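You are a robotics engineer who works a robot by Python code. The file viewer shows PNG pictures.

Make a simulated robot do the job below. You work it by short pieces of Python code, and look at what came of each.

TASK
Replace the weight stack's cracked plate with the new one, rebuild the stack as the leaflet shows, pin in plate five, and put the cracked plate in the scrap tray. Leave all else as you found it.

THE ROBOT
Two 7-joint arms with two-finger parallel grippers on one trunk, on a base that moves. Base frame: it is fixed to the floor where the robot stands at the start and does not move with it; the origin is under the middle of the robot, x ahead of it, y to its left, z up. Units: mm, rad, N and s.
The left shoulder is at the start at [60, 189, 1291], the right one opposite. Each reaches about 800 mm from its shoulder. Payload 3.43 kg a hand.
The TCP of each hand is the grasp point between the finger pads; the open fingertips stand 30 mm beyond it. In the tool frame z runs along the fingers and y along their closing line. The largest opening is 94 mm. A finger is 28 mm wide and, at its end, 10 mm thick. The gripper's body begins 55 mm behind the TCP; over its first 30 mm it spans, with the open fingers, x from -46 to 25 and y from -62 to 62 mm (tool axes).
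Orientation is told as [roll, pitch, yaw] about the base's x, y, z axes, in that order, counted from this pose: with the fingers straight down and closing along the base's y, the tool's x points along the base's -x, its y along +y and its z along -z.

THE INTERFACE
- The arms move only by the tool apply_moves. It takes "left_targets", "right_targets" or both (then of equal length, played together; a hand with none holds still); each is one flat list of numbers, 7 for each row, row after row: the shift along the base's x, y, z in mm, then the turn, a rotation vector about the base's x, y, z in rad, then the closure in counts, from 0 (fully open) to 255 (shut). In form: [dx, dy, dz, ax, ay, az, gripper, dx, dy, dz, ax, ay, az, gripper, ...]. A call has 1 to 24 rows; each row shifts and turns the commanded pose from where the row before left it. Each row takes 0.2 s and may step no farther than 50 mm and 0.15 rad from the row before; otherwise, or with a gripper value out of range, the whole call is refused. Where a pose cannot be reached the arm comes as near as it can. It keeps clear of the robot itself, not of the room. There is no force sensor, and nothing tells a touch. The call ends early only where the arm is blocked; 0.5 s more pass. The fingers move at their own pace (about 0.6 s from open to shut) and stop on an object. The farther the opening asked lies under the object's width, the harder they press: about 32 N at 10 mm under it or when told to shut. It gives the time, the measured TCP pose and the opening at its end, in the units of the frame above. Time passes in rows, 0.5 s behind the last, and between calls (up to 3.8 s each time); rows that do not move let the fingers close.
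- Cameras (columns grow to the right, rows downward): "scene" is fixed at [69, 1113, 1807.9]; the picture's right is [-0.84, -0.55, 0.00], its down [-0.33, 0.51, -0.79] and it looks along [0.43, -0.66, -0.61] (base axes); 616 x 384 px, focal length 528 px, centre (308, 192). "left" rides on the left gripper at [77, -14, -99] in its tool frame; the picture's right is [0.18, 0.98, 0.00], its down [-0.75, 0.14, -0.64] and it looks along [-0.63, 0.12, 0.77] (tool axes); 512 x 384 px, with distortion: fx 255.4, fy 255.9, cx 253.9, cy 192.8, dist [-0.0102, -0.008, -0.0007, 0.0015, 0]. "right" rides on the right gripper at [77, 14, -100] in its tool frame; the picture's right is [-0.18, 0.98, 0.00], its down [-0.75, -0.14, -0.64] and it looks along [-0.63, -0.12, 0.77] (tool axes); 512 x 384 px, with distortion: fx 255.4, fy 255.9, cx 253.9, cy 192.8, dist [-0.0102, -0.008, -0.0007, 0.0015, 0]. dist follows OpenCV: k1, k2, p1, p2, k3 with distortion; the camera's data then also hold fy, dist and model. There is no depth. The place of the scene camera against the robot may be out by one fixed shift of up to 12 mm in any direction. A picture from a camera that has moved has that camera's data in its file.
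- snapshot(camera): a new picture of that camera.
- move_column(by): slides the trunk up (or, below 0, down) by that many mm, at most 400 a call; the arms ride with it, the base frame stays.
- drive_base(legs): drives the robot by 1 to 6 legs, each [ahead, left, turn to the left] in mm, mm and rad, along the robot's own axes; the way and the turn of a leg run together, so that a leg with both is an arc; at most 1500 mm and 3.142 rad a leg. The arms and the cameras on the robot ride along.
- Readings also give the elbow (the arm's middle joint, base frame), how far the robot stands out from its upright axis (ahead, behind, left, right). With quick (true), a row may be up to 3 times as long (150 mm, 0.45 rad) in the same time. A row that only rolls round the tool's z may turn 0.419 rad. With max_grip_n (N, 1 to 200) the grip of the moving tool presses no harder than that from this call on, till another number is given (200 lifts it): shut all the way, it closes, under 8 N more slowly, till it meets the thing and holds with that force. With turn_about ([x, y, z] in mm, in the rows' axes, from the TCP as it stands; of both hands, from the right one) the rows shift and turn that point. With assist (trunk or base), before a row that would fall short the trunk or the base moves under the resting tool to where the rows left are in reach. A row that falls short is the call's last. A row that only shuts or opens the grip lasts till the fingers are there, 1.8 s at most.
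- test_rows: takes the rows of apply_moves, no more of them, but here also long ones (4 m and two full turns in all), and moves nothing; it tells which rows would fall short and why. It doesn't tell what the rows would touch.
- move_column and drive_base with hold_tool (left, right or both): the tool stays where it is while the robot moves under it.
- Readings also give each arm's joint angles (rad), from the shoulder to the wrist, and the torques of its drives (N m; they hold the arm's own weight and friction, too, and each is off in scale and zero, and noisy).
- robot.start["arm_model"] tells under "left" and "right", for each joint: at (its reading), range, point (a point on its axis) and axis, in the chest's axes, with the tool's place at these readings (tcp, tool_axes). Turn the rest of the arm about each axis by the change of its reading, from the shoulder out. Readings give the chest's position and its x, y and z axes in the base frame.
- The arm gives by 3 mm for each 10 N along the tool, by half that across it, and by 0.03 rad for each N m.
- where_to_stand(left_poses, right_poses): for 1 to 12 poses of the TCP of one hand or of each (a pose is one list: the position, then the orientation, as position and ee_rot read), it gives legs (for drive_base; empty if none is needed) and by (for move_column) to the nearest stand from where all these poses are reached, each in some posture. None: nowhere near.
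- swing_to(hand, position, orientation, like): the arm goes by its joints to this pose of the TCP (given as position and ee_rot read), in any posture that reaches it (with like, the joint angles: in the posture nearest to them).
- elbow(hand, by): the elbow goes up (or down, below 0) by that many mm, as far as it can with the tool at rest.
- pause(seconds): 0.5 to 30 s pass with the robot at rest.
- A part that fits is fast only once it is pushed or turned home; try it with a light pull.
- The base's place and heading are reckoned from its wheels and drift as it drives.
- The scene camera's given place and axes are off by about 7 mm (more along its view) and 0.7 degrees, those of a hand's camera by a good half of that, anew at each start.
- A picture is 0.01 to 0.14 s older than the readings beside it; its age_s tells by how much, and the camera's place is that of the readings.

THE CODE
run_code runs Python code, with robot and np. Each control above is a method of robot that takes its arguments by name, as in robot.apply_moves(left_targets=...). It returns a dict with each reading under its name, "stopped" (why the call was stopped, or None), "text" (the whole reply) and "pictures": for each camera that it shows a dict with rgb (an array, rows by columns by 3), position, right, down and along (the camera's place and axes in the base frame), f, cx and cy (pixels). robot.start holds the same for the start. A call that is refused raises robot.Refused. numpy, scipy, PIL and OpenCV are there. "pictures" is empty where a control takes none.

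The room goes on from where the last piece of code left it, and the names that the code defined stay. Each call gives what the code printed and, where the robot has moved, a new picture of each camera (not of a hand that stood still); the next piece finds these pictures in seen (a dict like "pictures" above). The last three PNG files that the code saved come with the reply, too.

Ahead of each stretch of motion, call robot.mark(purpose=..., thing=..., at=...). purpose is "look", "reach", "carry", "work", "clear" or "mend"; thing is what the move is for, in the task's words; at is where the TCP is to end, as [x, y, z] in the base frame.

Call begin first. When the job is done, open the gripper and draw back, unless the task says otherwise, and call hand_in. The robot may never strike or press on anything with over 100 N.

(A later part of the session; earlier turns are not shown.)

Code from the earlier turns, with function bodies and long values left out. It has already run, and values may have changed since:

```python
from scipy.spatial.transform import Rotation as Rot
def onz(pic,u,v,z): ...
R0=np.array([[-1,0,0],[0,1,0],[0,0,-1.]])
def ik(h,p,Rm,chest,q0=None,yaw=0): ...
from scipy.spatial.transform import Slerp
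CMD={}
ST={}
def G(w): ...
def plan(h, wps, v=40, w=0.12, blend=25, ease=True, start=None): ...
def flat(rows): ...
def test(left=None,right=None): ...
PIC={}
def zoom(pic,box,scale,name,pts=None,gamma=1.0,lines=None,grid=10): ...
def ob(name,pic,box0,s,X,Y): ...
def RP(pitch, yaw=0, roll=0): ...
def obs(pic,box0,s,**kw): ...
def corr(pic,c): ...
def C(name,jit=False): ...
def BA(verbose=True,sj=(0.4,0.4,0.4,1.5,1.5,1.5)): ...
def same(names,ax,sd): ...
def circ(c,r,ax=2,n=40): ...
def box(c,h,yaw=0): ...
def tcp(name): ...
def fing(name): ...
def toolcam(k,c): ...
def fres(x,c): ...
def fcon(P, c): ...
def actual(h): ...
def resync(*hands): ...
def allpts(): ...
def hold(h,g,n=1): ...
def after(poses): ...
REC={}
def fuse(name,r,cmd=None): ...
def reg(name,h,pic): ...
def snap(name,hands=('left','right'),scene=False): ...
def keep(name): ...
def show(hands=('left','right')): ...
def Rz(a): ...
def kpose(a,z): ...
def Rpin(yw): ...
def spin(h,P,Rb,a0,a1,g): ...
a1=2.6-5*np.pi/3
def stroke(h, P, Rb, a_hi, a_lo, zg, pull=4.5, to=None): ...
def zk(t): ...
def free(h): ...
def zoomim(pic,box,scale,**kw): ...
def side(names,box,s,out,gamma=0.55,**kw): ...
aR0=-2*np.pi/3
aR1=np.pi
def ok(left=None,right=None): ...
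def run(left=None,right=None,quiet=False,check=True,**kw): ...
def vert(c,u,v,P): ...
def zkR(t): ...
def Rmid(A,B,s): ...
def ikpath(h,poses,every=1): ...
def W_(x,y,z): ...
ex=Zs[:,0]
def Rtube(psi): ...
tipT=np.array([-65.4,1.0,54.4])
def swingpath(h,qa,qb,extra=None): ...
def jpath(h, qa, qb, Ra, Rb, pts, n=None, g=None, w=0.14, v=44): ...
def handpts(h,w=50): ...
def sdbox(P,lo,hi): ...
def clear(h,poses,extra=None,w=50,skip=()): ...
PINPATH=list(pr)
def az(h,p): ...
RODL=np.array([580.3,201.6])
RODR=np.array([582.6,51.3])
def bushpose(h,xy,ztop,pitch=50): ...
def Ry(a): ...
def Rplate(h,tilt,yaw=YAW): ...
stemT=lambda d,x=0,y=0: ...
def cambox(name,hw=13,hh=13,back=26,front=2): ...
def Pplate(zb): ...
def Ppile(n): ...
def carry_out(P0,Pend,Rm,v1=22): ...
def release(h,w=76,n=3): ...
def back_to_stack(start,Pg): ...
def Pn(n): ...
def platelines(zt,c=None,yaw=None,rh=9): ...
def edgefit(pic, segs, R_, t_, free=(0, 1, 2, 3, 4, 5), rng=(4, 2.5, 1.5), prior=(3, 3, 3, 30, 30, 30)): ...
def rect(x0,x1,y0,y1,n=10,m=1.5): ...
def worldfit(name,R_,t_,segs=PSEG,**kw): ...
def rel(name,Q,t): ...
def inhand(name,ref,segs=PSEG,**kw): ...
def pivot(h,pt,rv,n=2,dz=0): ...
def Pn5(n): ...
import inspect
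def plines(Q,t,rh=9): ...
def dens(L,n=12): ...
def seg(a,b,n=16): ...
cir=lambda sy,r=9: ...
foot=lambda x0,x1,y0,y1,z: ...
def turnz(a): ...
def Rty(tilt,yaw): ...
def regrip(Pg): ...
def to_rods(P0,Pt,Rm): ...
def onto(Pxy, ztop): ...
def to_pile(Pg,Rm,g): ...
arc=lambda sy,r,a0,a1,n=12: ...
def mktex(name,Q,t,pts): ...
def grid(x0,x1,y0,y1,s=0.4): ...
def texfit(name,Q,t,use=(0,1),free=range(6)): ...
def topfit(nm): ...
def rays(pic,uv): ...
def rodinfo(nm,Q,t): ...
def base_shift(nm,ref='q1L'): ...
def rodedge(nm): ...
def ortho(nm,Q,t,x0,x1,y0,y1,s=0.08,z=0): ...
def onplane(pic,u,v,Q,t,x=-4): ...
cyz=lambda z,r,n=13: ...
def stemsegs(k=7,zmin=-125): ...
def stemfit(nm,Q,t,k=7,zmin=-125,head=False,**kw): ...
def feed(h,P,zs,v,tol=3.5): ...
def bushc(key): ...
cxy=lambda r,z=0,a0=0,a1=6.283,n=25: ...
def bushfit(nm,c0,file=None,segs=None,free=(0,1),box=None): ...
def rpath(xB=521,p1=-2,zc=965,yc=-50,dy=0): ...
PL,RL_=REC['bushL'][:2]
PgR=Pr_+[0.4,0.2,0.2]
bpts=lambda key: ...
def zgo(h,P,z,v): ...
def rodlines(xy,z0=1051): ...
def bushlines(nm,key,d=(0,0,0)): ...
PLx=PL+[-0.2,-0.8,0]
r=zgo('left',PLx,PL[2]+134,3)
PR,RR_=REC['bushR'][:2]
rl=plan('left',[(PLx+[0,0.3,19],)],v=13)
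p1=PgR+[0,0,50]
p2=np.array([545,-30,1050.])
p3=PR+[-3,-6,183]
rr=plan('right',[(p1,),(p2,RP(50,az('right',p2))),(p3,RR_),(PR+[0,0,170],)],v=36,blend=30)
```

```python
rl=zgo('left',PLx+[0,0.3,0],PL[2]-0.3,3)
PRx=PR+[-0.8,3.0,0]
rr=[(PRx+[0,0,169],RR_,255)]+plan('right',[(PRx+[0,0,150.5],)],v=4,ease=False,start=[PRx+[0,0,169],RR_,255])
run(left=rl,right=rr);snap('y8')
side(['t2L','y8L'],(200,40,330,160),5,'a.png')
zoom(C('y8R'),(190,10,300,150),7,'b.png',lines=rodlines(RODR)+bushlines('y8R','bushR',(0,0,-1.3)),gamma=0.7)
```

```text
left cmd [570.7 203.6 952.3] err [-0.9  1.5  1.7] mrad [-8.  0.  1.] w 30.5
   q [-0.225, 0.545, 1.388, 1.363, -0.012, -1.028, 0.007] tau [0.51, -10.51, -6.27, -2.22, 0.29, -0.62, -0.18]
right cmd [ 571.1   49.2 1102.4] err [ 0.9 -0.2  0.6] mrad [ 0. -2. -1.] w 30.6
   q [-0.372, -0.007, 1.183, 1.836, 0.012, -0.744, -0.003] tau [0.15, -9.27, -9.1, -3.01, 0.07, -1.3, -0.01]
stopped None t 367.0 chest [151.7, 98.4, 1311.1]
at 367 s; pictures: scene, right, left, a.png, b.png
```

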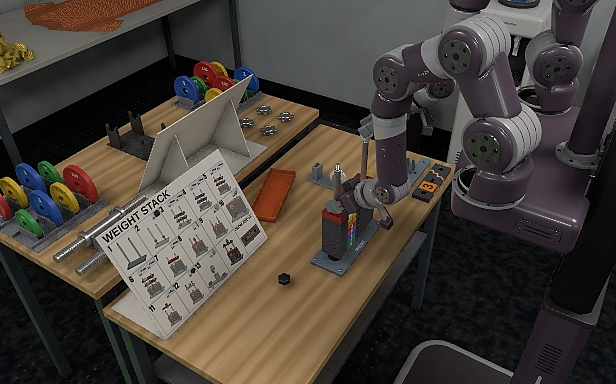

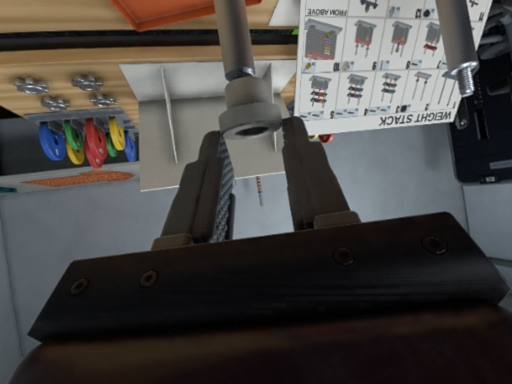

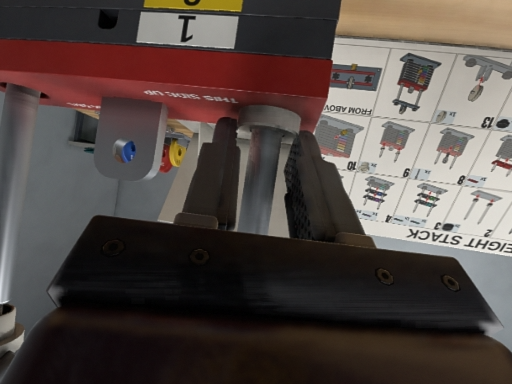

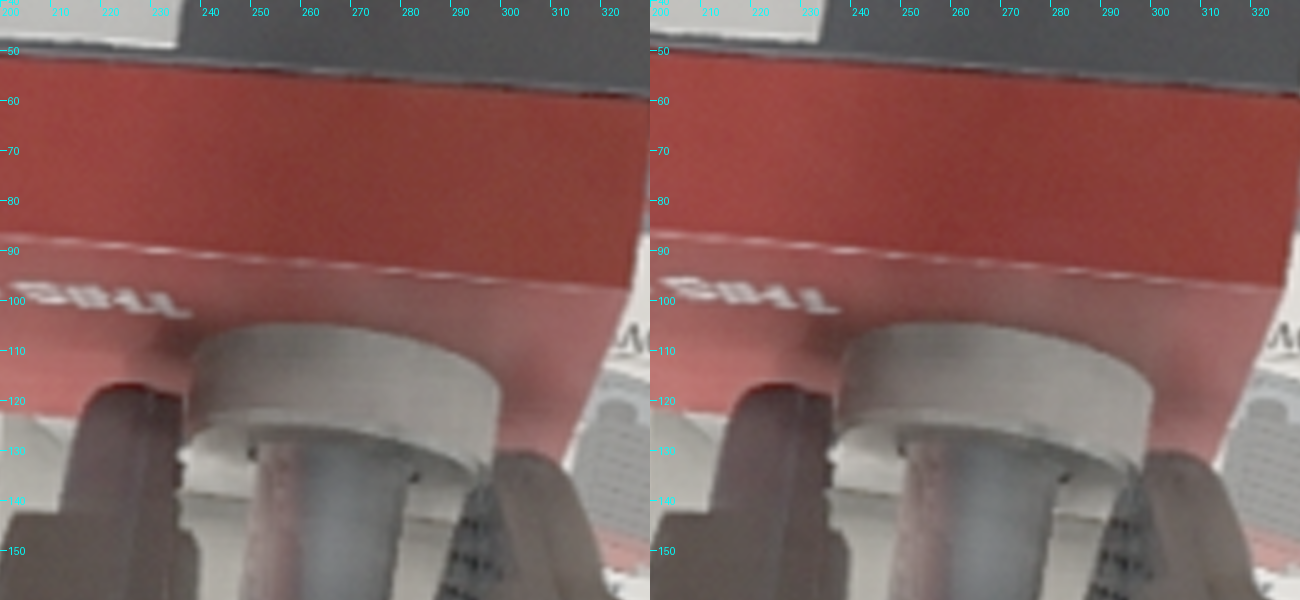

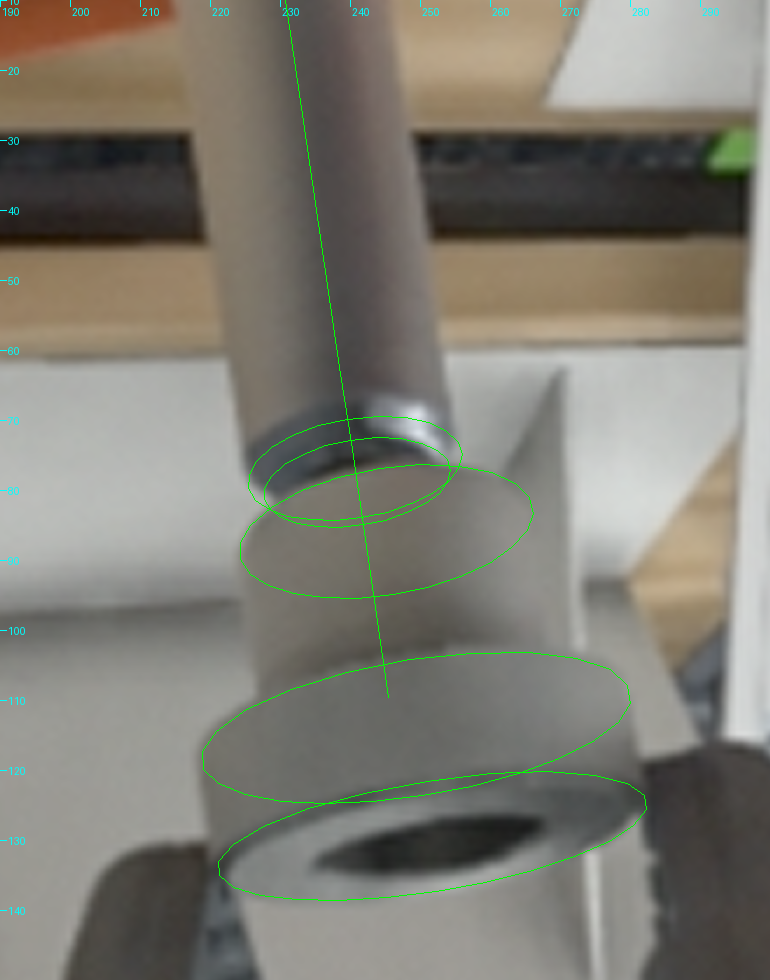

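```python
c=CMD['left']
rl=[(c[0]+[0,0,1.2],c[1],G(52))]*3
rl+=plan('left',[(c[0]-40*c[1][:,2]+[0,0,8],)],v=16,ease=False,start=after(rl))
PRx=PRx-1.6*RR_[:,1]
rr=[(PRx+[0,0,150.5],RR_,255)]
robot.mark(purpose='carry',thing='right bushing',at=PR.tolist())
run(left=rl,right=rr);snap('y9')
zoom(C('y9R'),(190,10,300,150),7,'b.png',lines=rodlines(RODR)+bushlines('y9R','bushR',(0,0,-1.3)),gamma=0.7)
```

```text
left cmd [540.8 210.7 986. ] err [-0.6 -0.3  0.2] mrad [-0.  3.  2.] w 51.5
   q [-0.23, 0.361, 1.429, 1.56, -0.003, -1.082, 0.002] tau [-0.03, -9.38, -6.05, -1.12, -0.02, -0.8, -0.01]
right cmd [ 571.7   47.7 1102.4] err [ 1.6 -1.   0.3] mrad [ 0. -2. -2.] w 30.6
   q [-0.363, -0.012, 1.183, 1.841, 0.002, -0.745, -0.002] tau [0.14, -9.33, -8.89, -2.97, 0.07, -1.4, -0.01]
stopped None t 369.2 chest [152.8, 99.2, 1310.1]
at 369 s; pictures: scene, left, b.png
```

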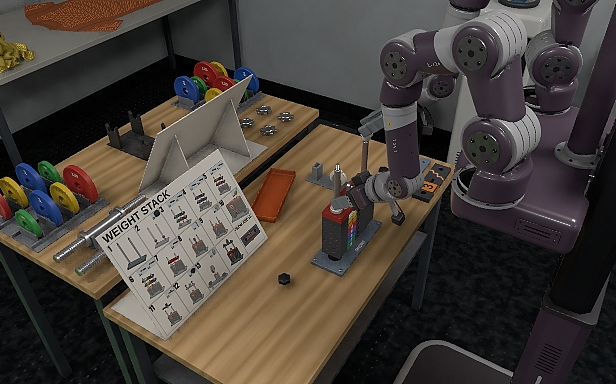

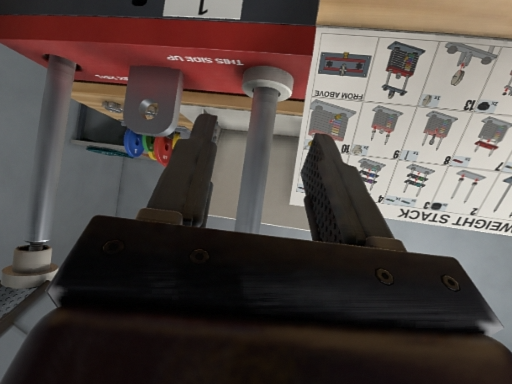

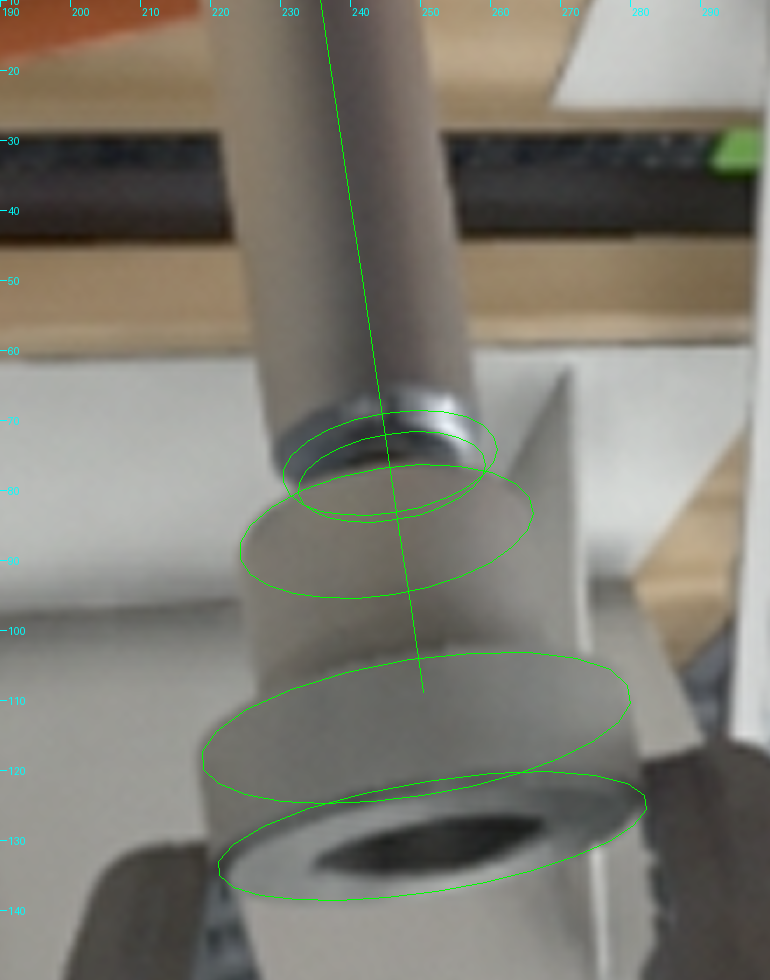

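```python
zoom(C('y9L'),(0,200,90,300),9,'a.png',gamma=0.6)
zoom(C('y9L'),(0,200,90,300),9,'b.png',gamma=0.6,lines=rodlines(RODR)+bushlines('y9R','bushR',(0,0,-1.3)))
```

```text
at 369 s; pictures: a.png, b.png
```

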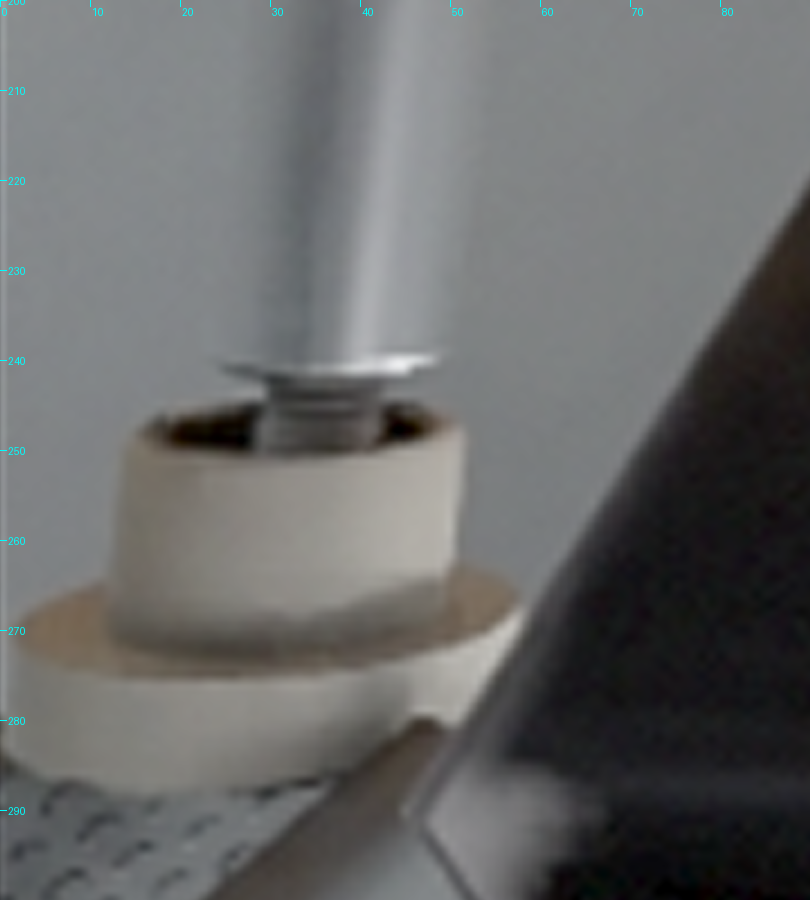

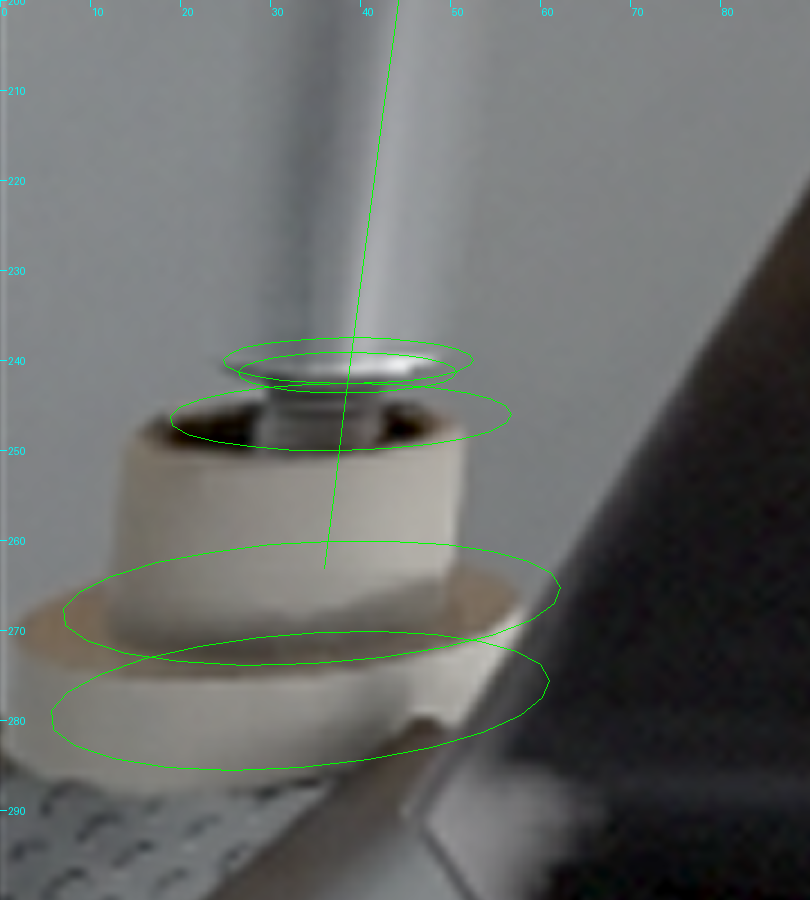

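```python
ur=np.array([0.935,0.354,0]);PRx=PRx+1.4*ur
rr=[(PRx+[0,0,150],RR_,255)]+plan('right',[(PRx+[0,0,135.5],)],v=3,ease=False,start=[PRx+[0,0,150],RR_,255])
run(right=rr);snap('z0')
side(['y9R','z0R'],(190,20,310,160),5,'a.png');zoom(C('z0L'),(0,190,90,290),7,'b.png',gamma=0.6)
```

```text
right cmd [ 573.    48.2 1087.4] err [ 1.2 -1.1  1.4] mrad [ 1. -2. -1.] w 30.6
   q [-0.361, 0.042, 1.21, 1.794, -0.002, -0.778, 0.0] tau [0.63, -9.43, -8.84, -3.01, 0.09, -1.39, -0.01]
stopped None t 370.7 chest [152.6, 99.4, 1310.1]
at 371 s; pictures: scene, right, a.png, b.png
```

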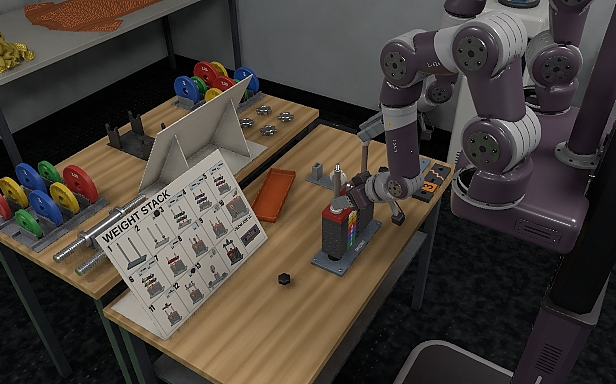

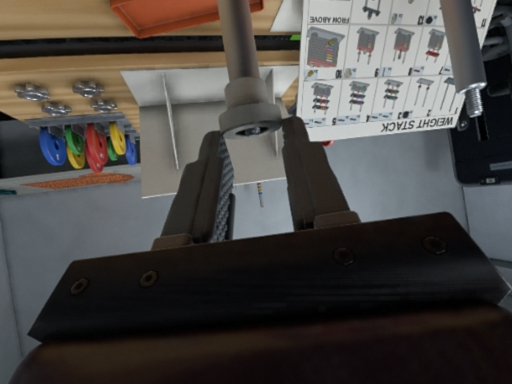

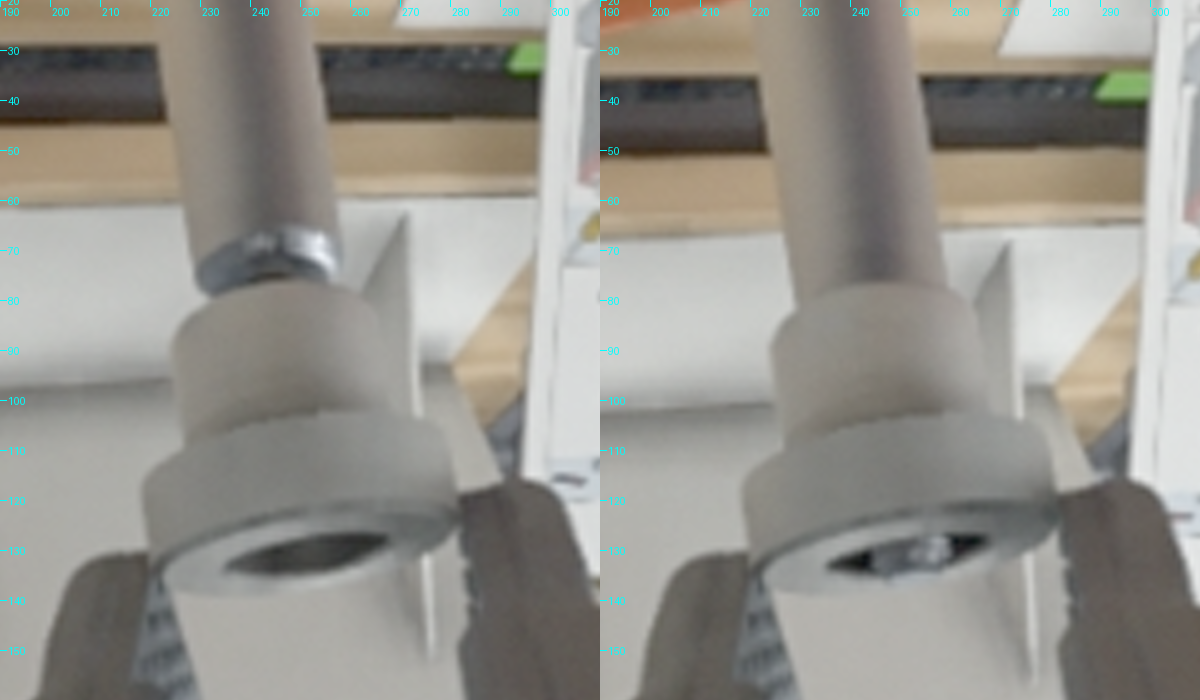

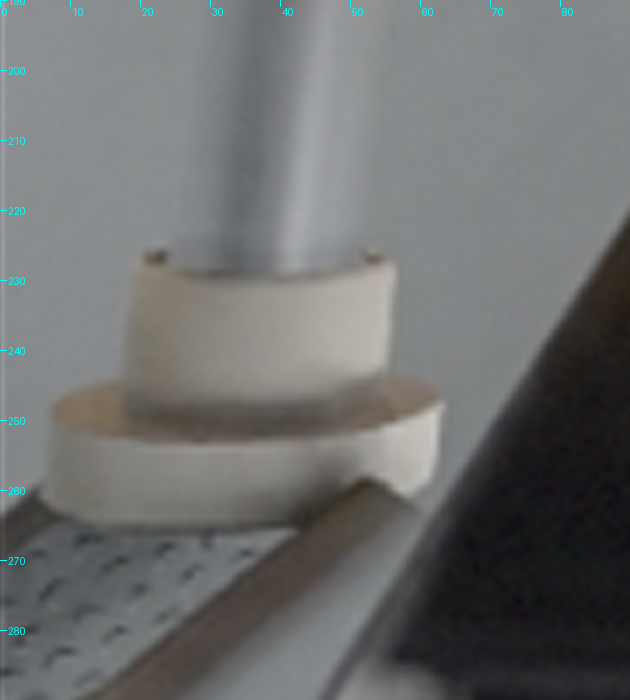

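```python
rr=plan('right',[(PRx+[0,0,20],)],v=14);rr+=plan('right',[(PRx+[0,0,9],)],v=2.8,ease=False,start=after(rr))
run(right=rr);snap('z1')
side(['z0R','z1R'],(190,20,310,160),5,'a.png');zoom(C('z1L'),(10,10,130,110),7,'b.png',gamma=0.6)
```

```text
right cmd [573.   48.2 960.9] err [-0.1  0.2 -0.1] mrad [-1. -1. -2.] w 30.6
   q [-0.368, 0.51, 1.354, 1.372, 0.007, -0.969, 0.0] tau [-0.08, -11.76, -7.5, -2.1, -0.01, -1.43, -0.03]
stopped None t 373.8 chest [153.1, 98.9, 1306.5]
at 374 s; pictures: scene, right, a.png, b.png
```

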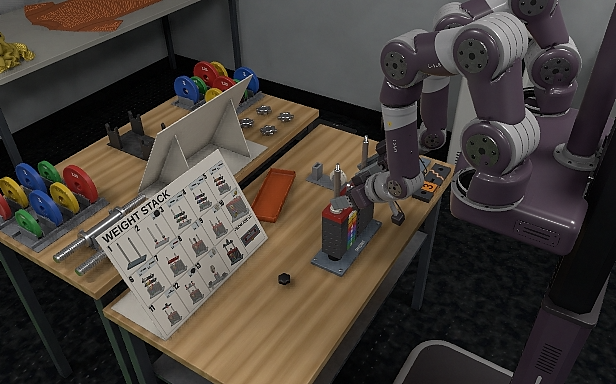

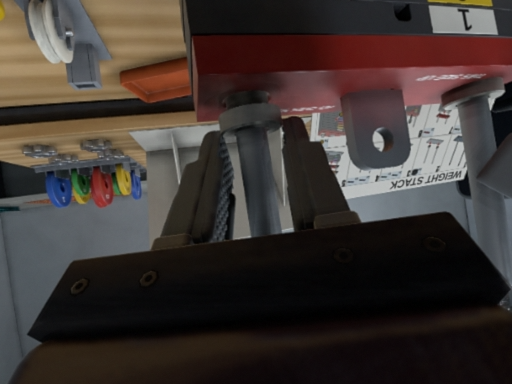

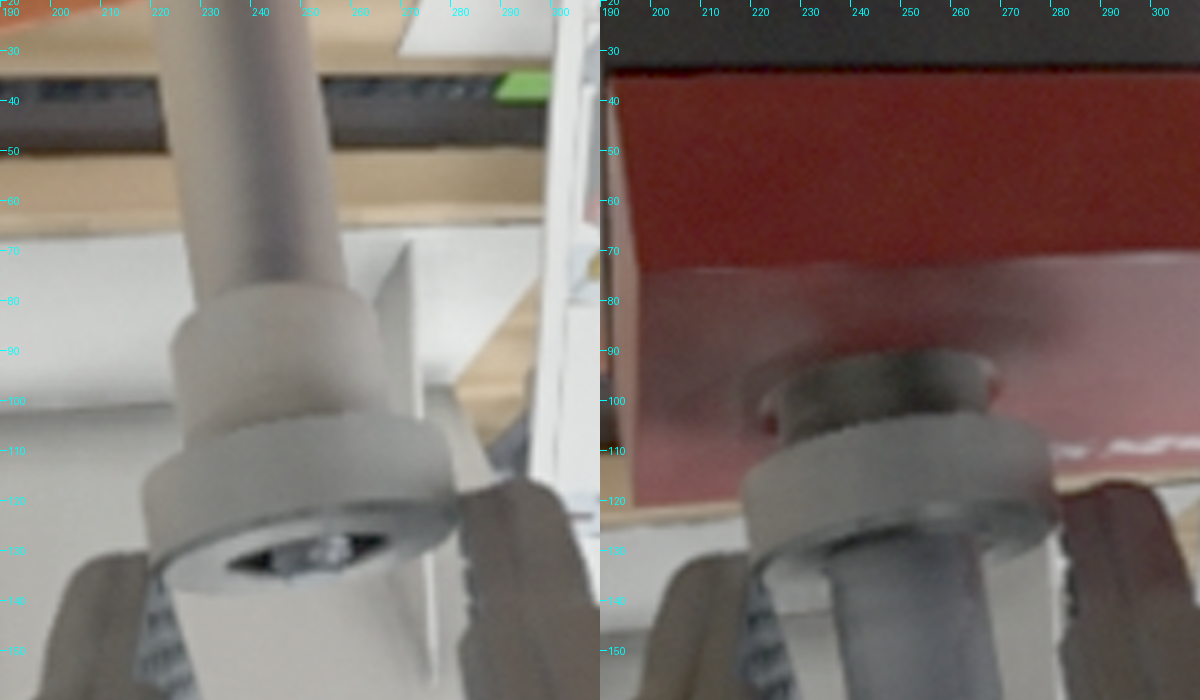

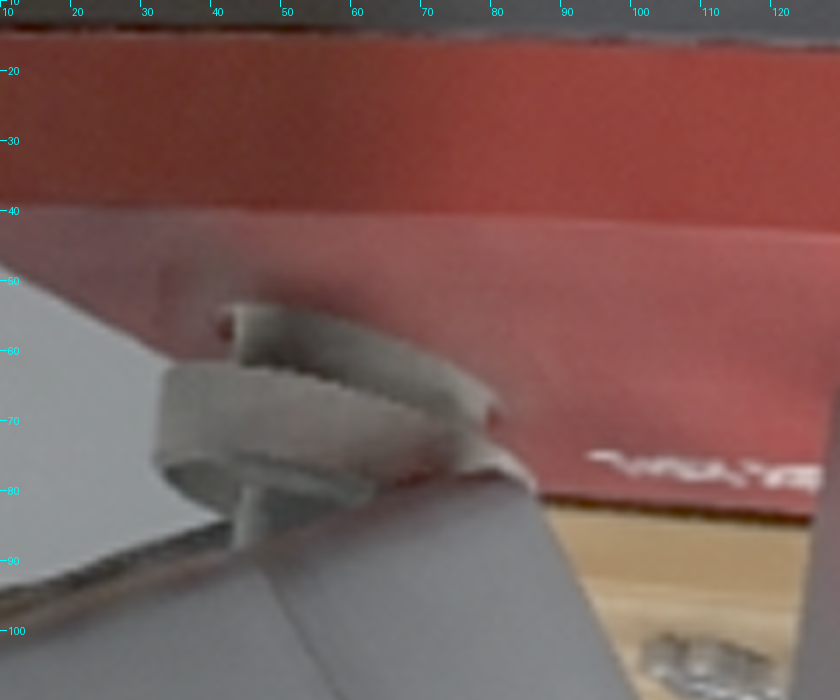

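```python
rr=zgo('right',PRx,PR[2]+0.4,3)
run(right=rr);snap('z2')
c=CMD['right']
rr=[(c[0]+[0,0,1.0],c[1],G(52))]*3
rr+=plan('right',[(c[0]-40*c[1][:,2]+[0,0,8],)],v=16,ease=False,start=after(rr))
robot.mark(purpose='clear',thing='right bushing',at=rr[-1][0].tolist())
side(['t7R','z2R'],(190,40,310,160),5,'a.png')
zoom(C('z2L'),(10,10,130,110),7,'b.png',gamma=0.6)
print(len(PINPATH),tipT)
for p,R_,g in PINPATH[::2]: print(p.round(0),R_[:,2].round(2),R_[:,0].round(2))
print(REC['pinTube'][1].round(3))
```

```text
right cmd [573.   48.2 952.3] err [ 1.  -0.2  1.9] mrad [ 6. -3. -2.] w 30.6
   q [-0.36, 0.545, 1.356, 1.342, -0.005, -0.981, 0.005] tau [0.67, -9.62, -6.46, -1.24, 0.11, -0.19, -0.17]
stopped None t 374.7 chest [151.8, 100.2, 1307.1]
33 [-65.4   1.   54.4]
[454.  93. 859.] [ 0.48  0.02 -0.88] [-0.88 -0.03 -0.48]
[452.  30. 880.] [ 0.5   0.04 -0.87] [-0.86 -0.08 -0.5 ]
[462. -32. 892.] [ 0.53  0.12 -0.84] [-0.8  -0.26 -0.54]
[477. -93. 904.] [ 0.56  0.21 -0.8 ] [-0.66 -0.48 -0.58]
[ 497. -125.  911.] [ 0.59  0.3  -0.75] [-0.45 -0.65 -0.61]
[ 520. -149.  916.] [ 0.61  0.38 -0.7 ] [-0.2  -0.78 -0.6 ]
[ 542. -160.  920.] [ 0.62  0.45 -0.64] [ 0.06 -0.84 -0.53]
[ 560. -160.  921.] [ 0.62  0.52 -0.59] [ 0.31 -0.85 -0.42]
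[ 577. -159.  923.] [ 0.61  0.58 -0.54] [ 0.53 -0.81 -0.26]
[ 592. -157.  924.] [ 0.6   0.63 -0.49] [ 0.7  -0.71 -0.07]
[ 606. -154.  925.] [ 0.57  0.68 -0.45] [ 0.8  -0.58  0.15]
[ 617. -151.  925.] [ 0.54  0.72 -0.43] [ 0.84 -0.41  0.36]
[ 625. -145.  924.] [ 0.5   0.76 -0.41] [ 0.8  -0.23  0.56]
[ 632. -132.  921.] [ 0.46  0.79 -0.41] [ 0.7  -0.03  0.72]
[ 637. -119.  916.] [ 0.41  0.81 -0.42] [0.54 0.16 0.83]
[ 638. -114.  908.] [ 0.35  0.83 -0.44] [0.33 0.33 0.88]
[ 638. -113.  896.] [ 0.3   0.83 -0.47] [0.16 0.44 0.88]
[[ 0.16  0.94  0.3 ]
 [ 0.44 -0.34  0.83]
 [ 0.88  0.   -0.47]]
at 375 s; pictures: scene, right, a.png, b.png
```

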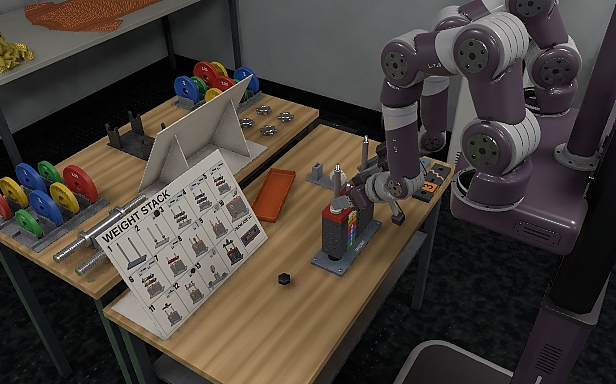

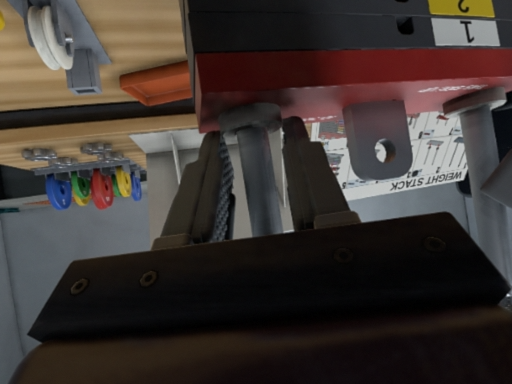

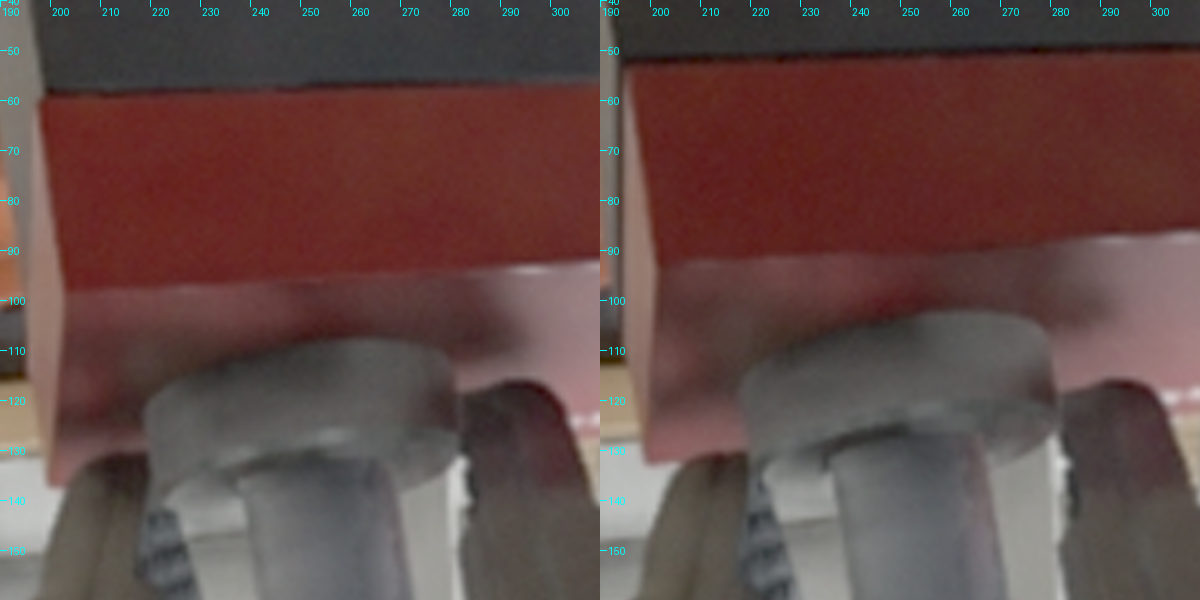

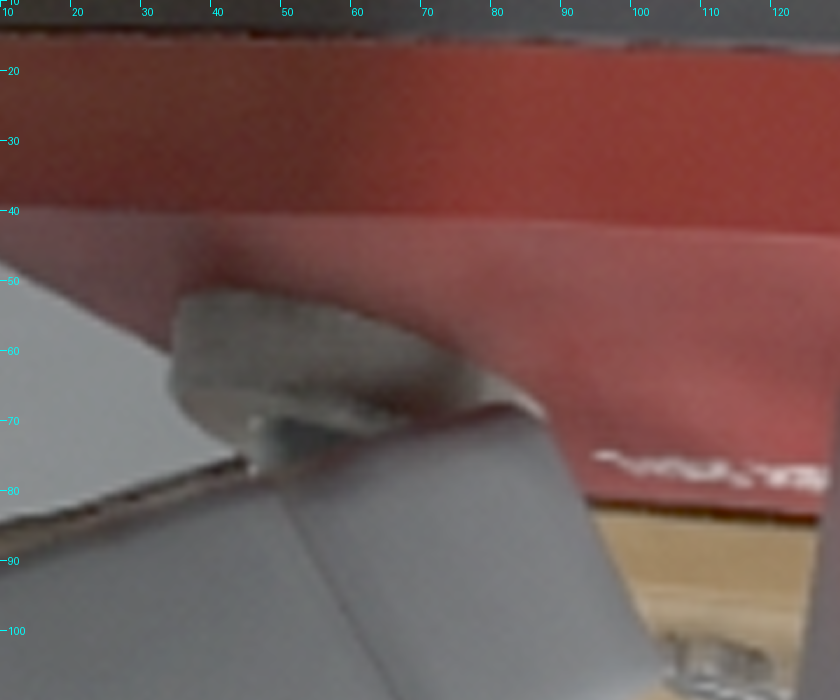

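```python
Ptb,Rtb_=REC['pinTube'][:2];Ppre=Ptb-35*Rtb_[:,2]+[0,0,25]
ch=np.array(ST['chest position'])
qa,_=ik('right',rr[-1][0],rr[-1][1],ch,q0=np.array(ST['right_joint angles']));qb,e=ik('right',Ppre,Rtb_,ch,q0=np.array([0.49,1.6,0.7,0.35,-1.94,-1.22,-2.59]));print(qa,qb,e)
jp=jpath('right',qa,qb,rr[-1][1],Rtb_,[(0,rr[-1][0]),(0.3,[540,-50,985]),(0.65,[590,-135,935]),(1,Ppre)],g=G(48))
RR=rr+jp
ikpath('right',RR,3);clear('right',RR[4:],w=52);print(len(RR),ok(None,RR))
Pk,Rkl=REC['knobLtab'][:2];print(Rkl.round(3))
pA=np.array([560,300,985.]);pB=np.array([610,339,950.]);pC=Pk+[0,0,95]
LL=plan('left',[(pA,RP(50,az('left',pA))),(pB,RP(46,az('left',pB))),(pC,RP(0,az('left',pC))),(Pk+[0,0,42],Rkl,G(50))],v=36,w=0.145,blend=20)
ikpath('left',LL,2);clear('left',LL,w=52);print(len(LL),ok(LL))
```

```text
[-0.36  0.38  1.39  1.53 -0.   -1.03 -0.  ] [ 0.56  1.52  0.74  0.38 -2.   -1.24 -2.62] 0.0001189234237793335
1 [573.  48. 953.] [-0.36  0.55  1.35  1.33 -0.   -0.97 -0.  ] 0.0 cam [438.  12. 956.]
4 [563.  45. 964.] [-0.36  0.49  1.37  1.4  -0.   -0.99 -0.  ] 0.0 cam [428.   8. 967.]
7 [544.  31. 986.] [-0.31  0.38  1.41  1.52 -0.07 -1.06 -0.06] 0.0 cam [410. -13. 986.]
10 [541.  -5. 986.] [ 0.01  0.41  1.48  1.45 -0.48 -1.18 -0.46] 0.0 cam [429. -88. 972.]
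13 [540. -37. 985.] [ 0.3   0.48  1.51  1.33 -0.87 -1.2  -0.82] 0.0 cam [ 459. -150.  967.]
16 [543. -69. 982.] [ 0.5   0.57  1.5   1.16 -1.2  -1.2  -1.11] 0.0 cam [ 496. -200.  971.]
19 [ 559. -102.  967.] [ 0.62  0.75  1.42  0.93 -1.45 -1.22 -1.33] 0.0 cam [ 543. -241.  975.]
22 [ 580. -128.  947.] [ 0.66  0.96  1.3   0.7  -1.62 -1.26 -1.55] 0.0 cam [ 586. -263.  982.]
25 [ 595. -137.  929.] [ 0.65  1.13  1.2   0.51 -1.74 -1.29 -1.8 ] 0.0 cam [ 613. -259.  994.]
28 [ 607. -140.  910.] [ 0.63  1.27  1.1   0.35 -1.83 -1.3  -2.06] 0.0 cam [ 626. -242. 1004.]
31 [ 619. -142.  890.] [ 0.6   1.42  0.99  0.21 -1.93 -1.3  -2.32] 0.0 cam [ 627. -220. 1006.]
34 [ 628. -143.  871.] [ 0.56  1.54  0.88  0.11 -2.03 -1.29 -2.52] 0.0 cam [ 622. -199.  999.]
clearance {'plates': (23.8, 1), 'rodR': (14.8, 3), 'stem': (22.9, 1), 'pin': (26.1, 30)}
34 True
[[-1.   -0.02  0.  ]
 [-0.02  1.    0.  ]
 [ 0.    0.   -1.  ]]
1 [545. 228. 986.] [-0.18  0.36  1.43  1.57 -0.   -1.08 -0.  ] 0.0 cam [405. 239. 989.]
3 [561. 295. 984.] [ 0.01  0.38  1.41  1.53  0.01 -1.05  0.  ] 0.0 cam [422. 277. 986.]
5 [604. 334. 953.] [ 0.11  0.55  1.29  1.35  0.   -0.86  0.  ] 0.0 cam [468. 304. 965.]
7 [623. 341. 924.] [ 0.13  0.67  1.12  1.25  0.   -0.44  0.  ] 0.0 cam [495. 310. 971.]
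9 [637. 343. 895.] [ 0.13  0.87  0.91  1.09  0.01  0.01 -0.  ] 0.0 cam [527. 314. 977.]
11 [649. 345. 862.] [ 0.13  1.18  0.65  0.85  0.    0.46 -0.01] 0.0 cam [564. 320. 970.]
13 [650. 345. 815.] [ 0.13  1.38  0.57  0.72  0.    0.47 -0.11] 0.0 cam [563. 329. 923.]
clearance {'plates': (34.1, 2), 'rodL': (1.1, 1), 'knobL': (26.0, 13)}
13 True
at 375 s; pictures: scene
```

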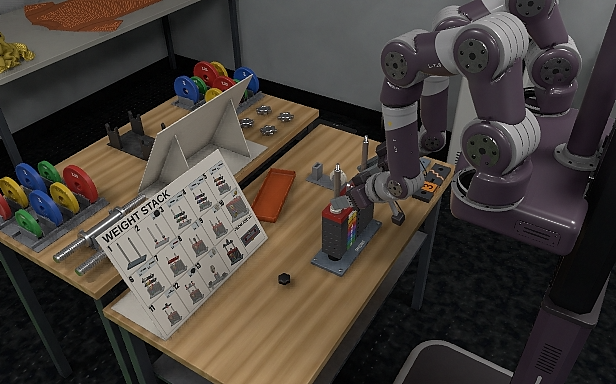

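```python
def dense(h,rows,k=3):
    out=[];prev=CMD[h]
    for r in rows:
        sl=Slerp([0,1],Rot.from_matrix([prev[1],r[1]]))
        out+=[(prev[0]+(r[0]-prev[0])*s,sl(s).as_matrix(),r[2]) for s in np.linspace(0,1,k+1)[1:]];prev=r
    return out
c=CMD['right']
rr=[(c[0]+[0,0,1.0],c[1],G(52))]*3
rr+=plan('right',[(c[0]-52*c[1][:,2]+[0,0,6],)],v=18,ease=False,start=after(rr))
qa,_=ik('right',rr[-1][0],rr[-1][1],ch,q0=np.array(ST['right_joint angles']))
jp=jpath('right',qa,qb,rr[-1][1],Rtb_,[(0,rr[-1][0]),(0.3,[532,-55,985]),(0.65,[590,-138,935]),(1,Ppre)],g=G(48))
RR=rr+jp
c=CMD['left']
pA0=c[0]-20*c[1][:,2]+[-2,4,-8];pA=np.array([545,295,985.])
LL=plan('left',[(pA0,),(pA,RP(50,az('left',pA))),(pB,RP(46,az('left',pB))),(pC,RP(0,az('left',pC))),(Pk+[0,0,42],Rkl,G(50))],v=32,w=0.145,blend=14)
clear('left',dense('left',LL),w=52);clear('right',dense('right',RR)[18:],w=52)
robot.mark(purpose='reach',thing='pin',at=Ptb.tolist())
run(left=LL,right=RR);snap('z3',scene=True)
print([k for k in PIC if 'pin' in k or 'knob' in k or k.startswith('k')])
```

```text
clearance {'plates': (36.2, 9), 'rodL': (12.1, 7), 'stem': (33.3, 1), 'knobL': (26.0, 45)}
clearance {'plates': (34.6, 1), 'rodR': (17.7, 1), 'stem': (33.9, 1), 'pin': (26.1, 87)}
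left cmd [650.  345.  814.8] err [0.7 0.2 1. ] mrad [-2. -4.  4.] w 50.6
   q [0.131, 1.319, 0.597, 0.777, 0.009, 0.445, -0.119] tau [0.01, -17.21, -8.32, -3.43, -0.01, 0.08, -0.03]
right cmd [ 627.7 -142.8  871.4] err [ 1.4 -0.5 -0.9] mrad [-1.  4.  3.] w 47.7
   q [0.565, 1.442, 0.871, 0.298, -2.009, -1.257, -2.595] tau [0.58, -16.92, -7.47, -4.42, 0.41, -1.39, 0.0]
stopped None t 382.9 chest [155.1, 98.3, 1295.7]
['k1L', 'k2L', 'k3L', 'k4L', 'k5S', 'k5R', 'k5L', 'k6S', 'k6R', 'k6L', 'k7L', 'k7R', 'k8L', 'k8R', 'k9L', 'k9R', 'k10L', 'k10R', 'k11S', 'k11R', 'k11L', 'pin0R', 'pinGR', 'pin1R', 'pin2R', 'pin2S']
at 383 s; pictures: scene, right, left
```

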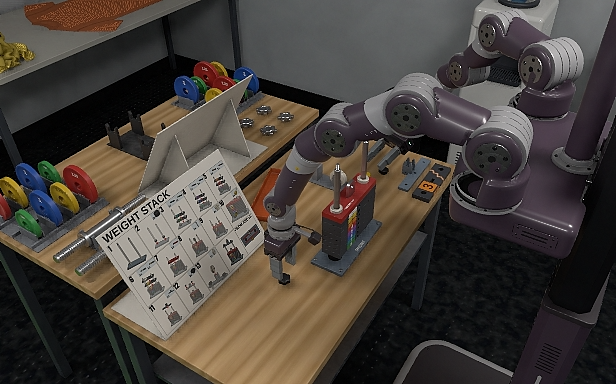

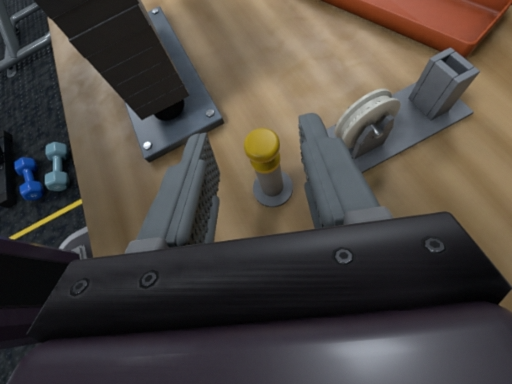

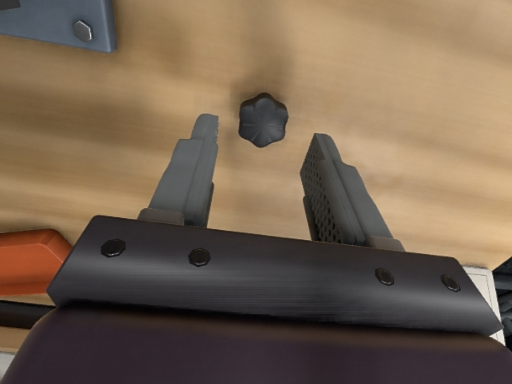

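```python
Rpn_=REC['pin'][1];axT=Rpn_.T@ex
tipW=Ptb+Rtb_@tipT;axW=Rtb_@axT;print(tipW,axW)
L=[np.array([tipW-s*axW for s in np.linspace(0,95,20)])]+[cxy(12.5)+tipW-s*axW for s in(56,78,84)]
zoom(C('z3R'),(215,105,315,215),7,'a.png',lines=L)
kc=np.r_[Pk[:2],741.5]
zoom(C('z3L'),(220,75,310,165),8,'b.png',lines=[cxy(17,z)+kc for z in(18,)]+[np.array([kc+[0,0,z] for z in np.linspace(0,22,10)])]+[np.array([kc+[x,0,22] for x in np.linspace(-20,20,10)]),np.array([kc+[0,y,22] for y in np.linspace(-20,20,10)])],gamma=0.6)
side(['pinGR','pin2R','t0R'],(200,110,330,240),4,'c.png')
```

```text
[645.11 -97.86 746.64] [-0. -0. -1.]
at 383 s; pictures: a.png, b.png, c.png
```

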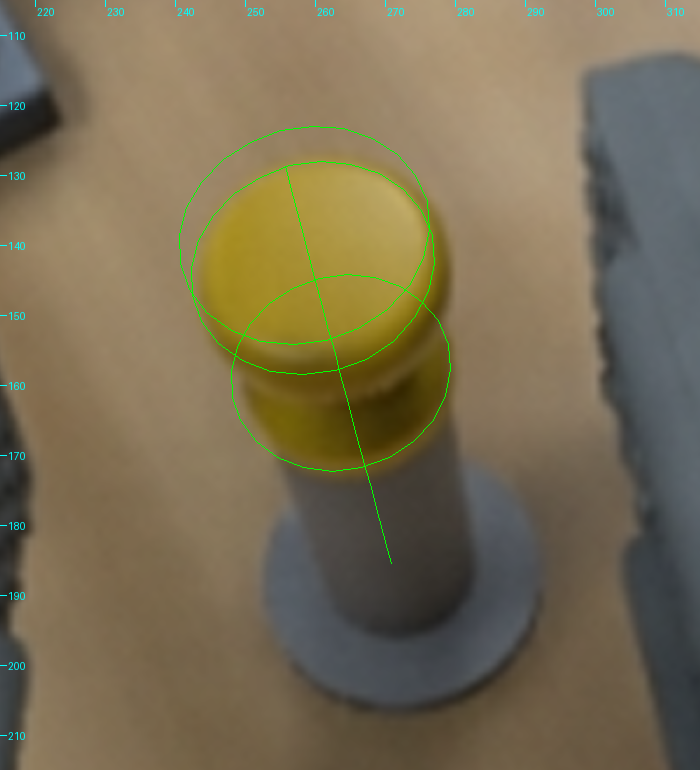

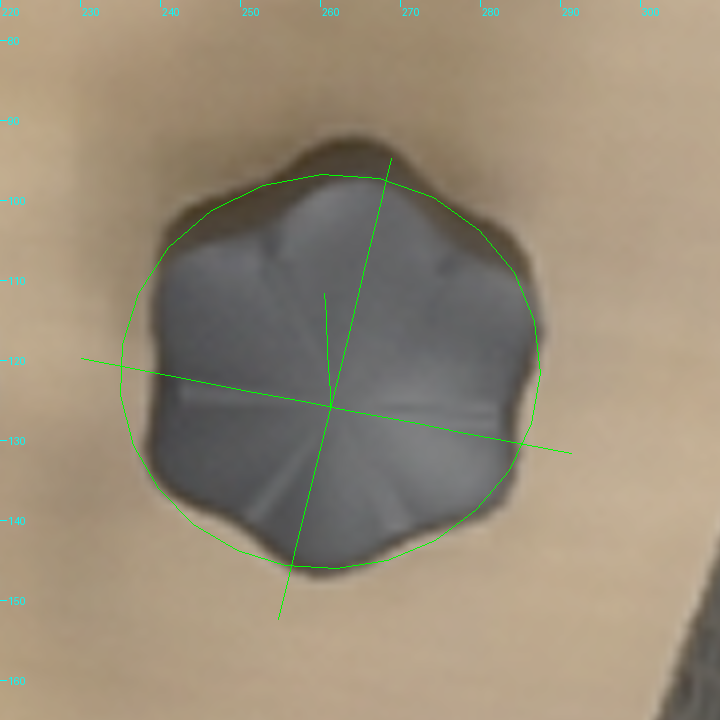

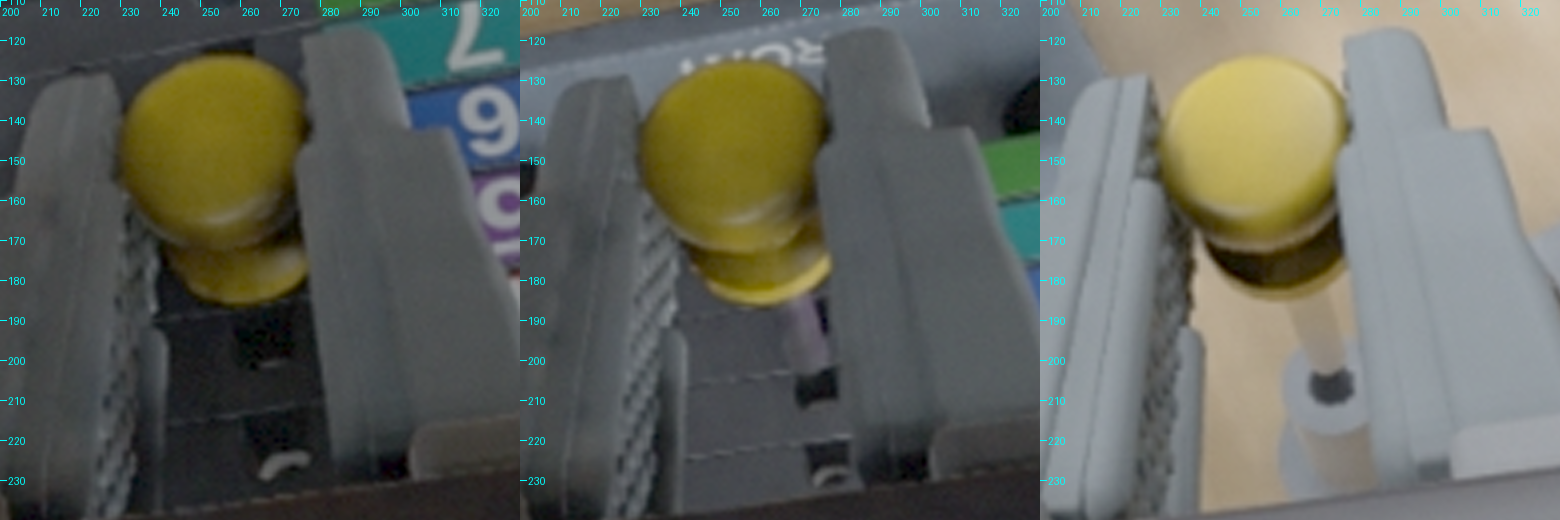

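```python
lob=np.array([onz(C('z3L'),u,v,758) for u,v in[(264,97),(287,112),(283,138),(260,147),(238.5,133),(241,107)]])
cen=lob.mean(0);ang=np.arctan2(lob[:,1]-cen[1],lob[:,0]-cen[0]);a6=np.angle(np.exp(6j*ang).mean())/6
print(cen,np.degrees(ang).round(0),np.degrees(a6),np.linalg.norm(lob-cen,axis=1).round(1))
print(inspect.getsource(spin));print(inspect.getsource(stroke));print(zk,zkR,a1,aR0,aR1)
```

```text
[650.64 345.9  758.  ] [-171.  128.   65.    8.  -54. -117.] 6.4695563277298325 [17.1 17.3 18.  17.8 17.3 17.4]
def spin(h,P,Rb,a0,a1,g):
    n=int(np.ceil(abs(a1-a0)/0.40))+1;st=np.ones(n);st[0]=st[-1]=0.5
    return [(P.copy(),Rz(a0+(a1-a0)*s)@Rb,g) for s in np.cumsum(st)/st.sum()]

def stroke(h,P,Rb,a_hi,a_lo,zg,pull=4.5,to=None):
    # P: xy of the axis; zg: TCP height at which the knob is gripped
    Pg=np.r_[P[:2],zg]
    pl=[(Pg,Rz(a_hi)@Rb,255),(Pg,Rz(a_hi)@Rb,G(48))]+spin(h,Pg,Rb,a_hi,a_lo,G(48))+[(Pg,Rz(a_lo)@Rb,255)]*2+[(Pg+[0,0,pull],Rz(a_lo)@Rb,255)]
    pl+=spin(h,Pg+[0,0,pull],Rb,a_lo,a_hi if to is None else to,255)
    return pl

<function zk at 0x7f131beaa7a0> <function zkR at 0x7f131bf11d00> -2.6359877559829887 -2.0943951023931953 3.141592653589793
at 383 s; pictures: none, as the robot has not moved
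```

```python
Rkl2=Rz(np.radians(6.5))@R0;Pkg=np.array([649.9,345.5,773.2])
LL=plan('left',[(Pkg+[0,0,10],Rkl2)],v=14,ease=False);LL+=plan('left',[(Pkg,)],v=5,ease=False,start=after(LL));LL+=[(Pkg,Rkl2,255)]*3
Ppg=Ptb+0.2*Rtb_[:,1]
RR=plan('right',[(Ppg-12*Rtb_[:,2]+[0,0,4],),(Ppg,)],v=12,blend=8);RR+=[(Ppg,Rtb_,255)]*3
print(len(LL),len(RR))
run(left=LL,right=RR);snap('z4')
side(['t0R','z4R'],(200,110,330,240),5,'a.png')
zoom(C('z4L'),(200,90,330,220),5,'b.png',gamma=0.6)
```

```text
8 9
left cmd [649.9 345.5 773.2] err [1.4 0.7 0.8] mrad [ 2. -1. -0.] w 32.2
   q [0.129, 1.48, 0.522, 0.668, -0.002, 0.466, -0.016] tau [0.14, -15.37, -6.97, -2.67, -0.08, 0.06, -0.04]
right cmd [ 638.4 -113.9  829.9] err [ 1.8 -0.1 -1.3] mrad [-1.  5.  1.] w 24.2
   q [0.489, 1.632, 0.696, 0.3, -1.941, -1.215, -2.594] tau [0.38, -16.64, -7.3, -4.04, 0.44, -1.33, -0.03]
stopped None t 385.3 chest [153.2, 97.9, 1288.7]
at 385 s; pictures: scene, right, left, a.png, b.png
```

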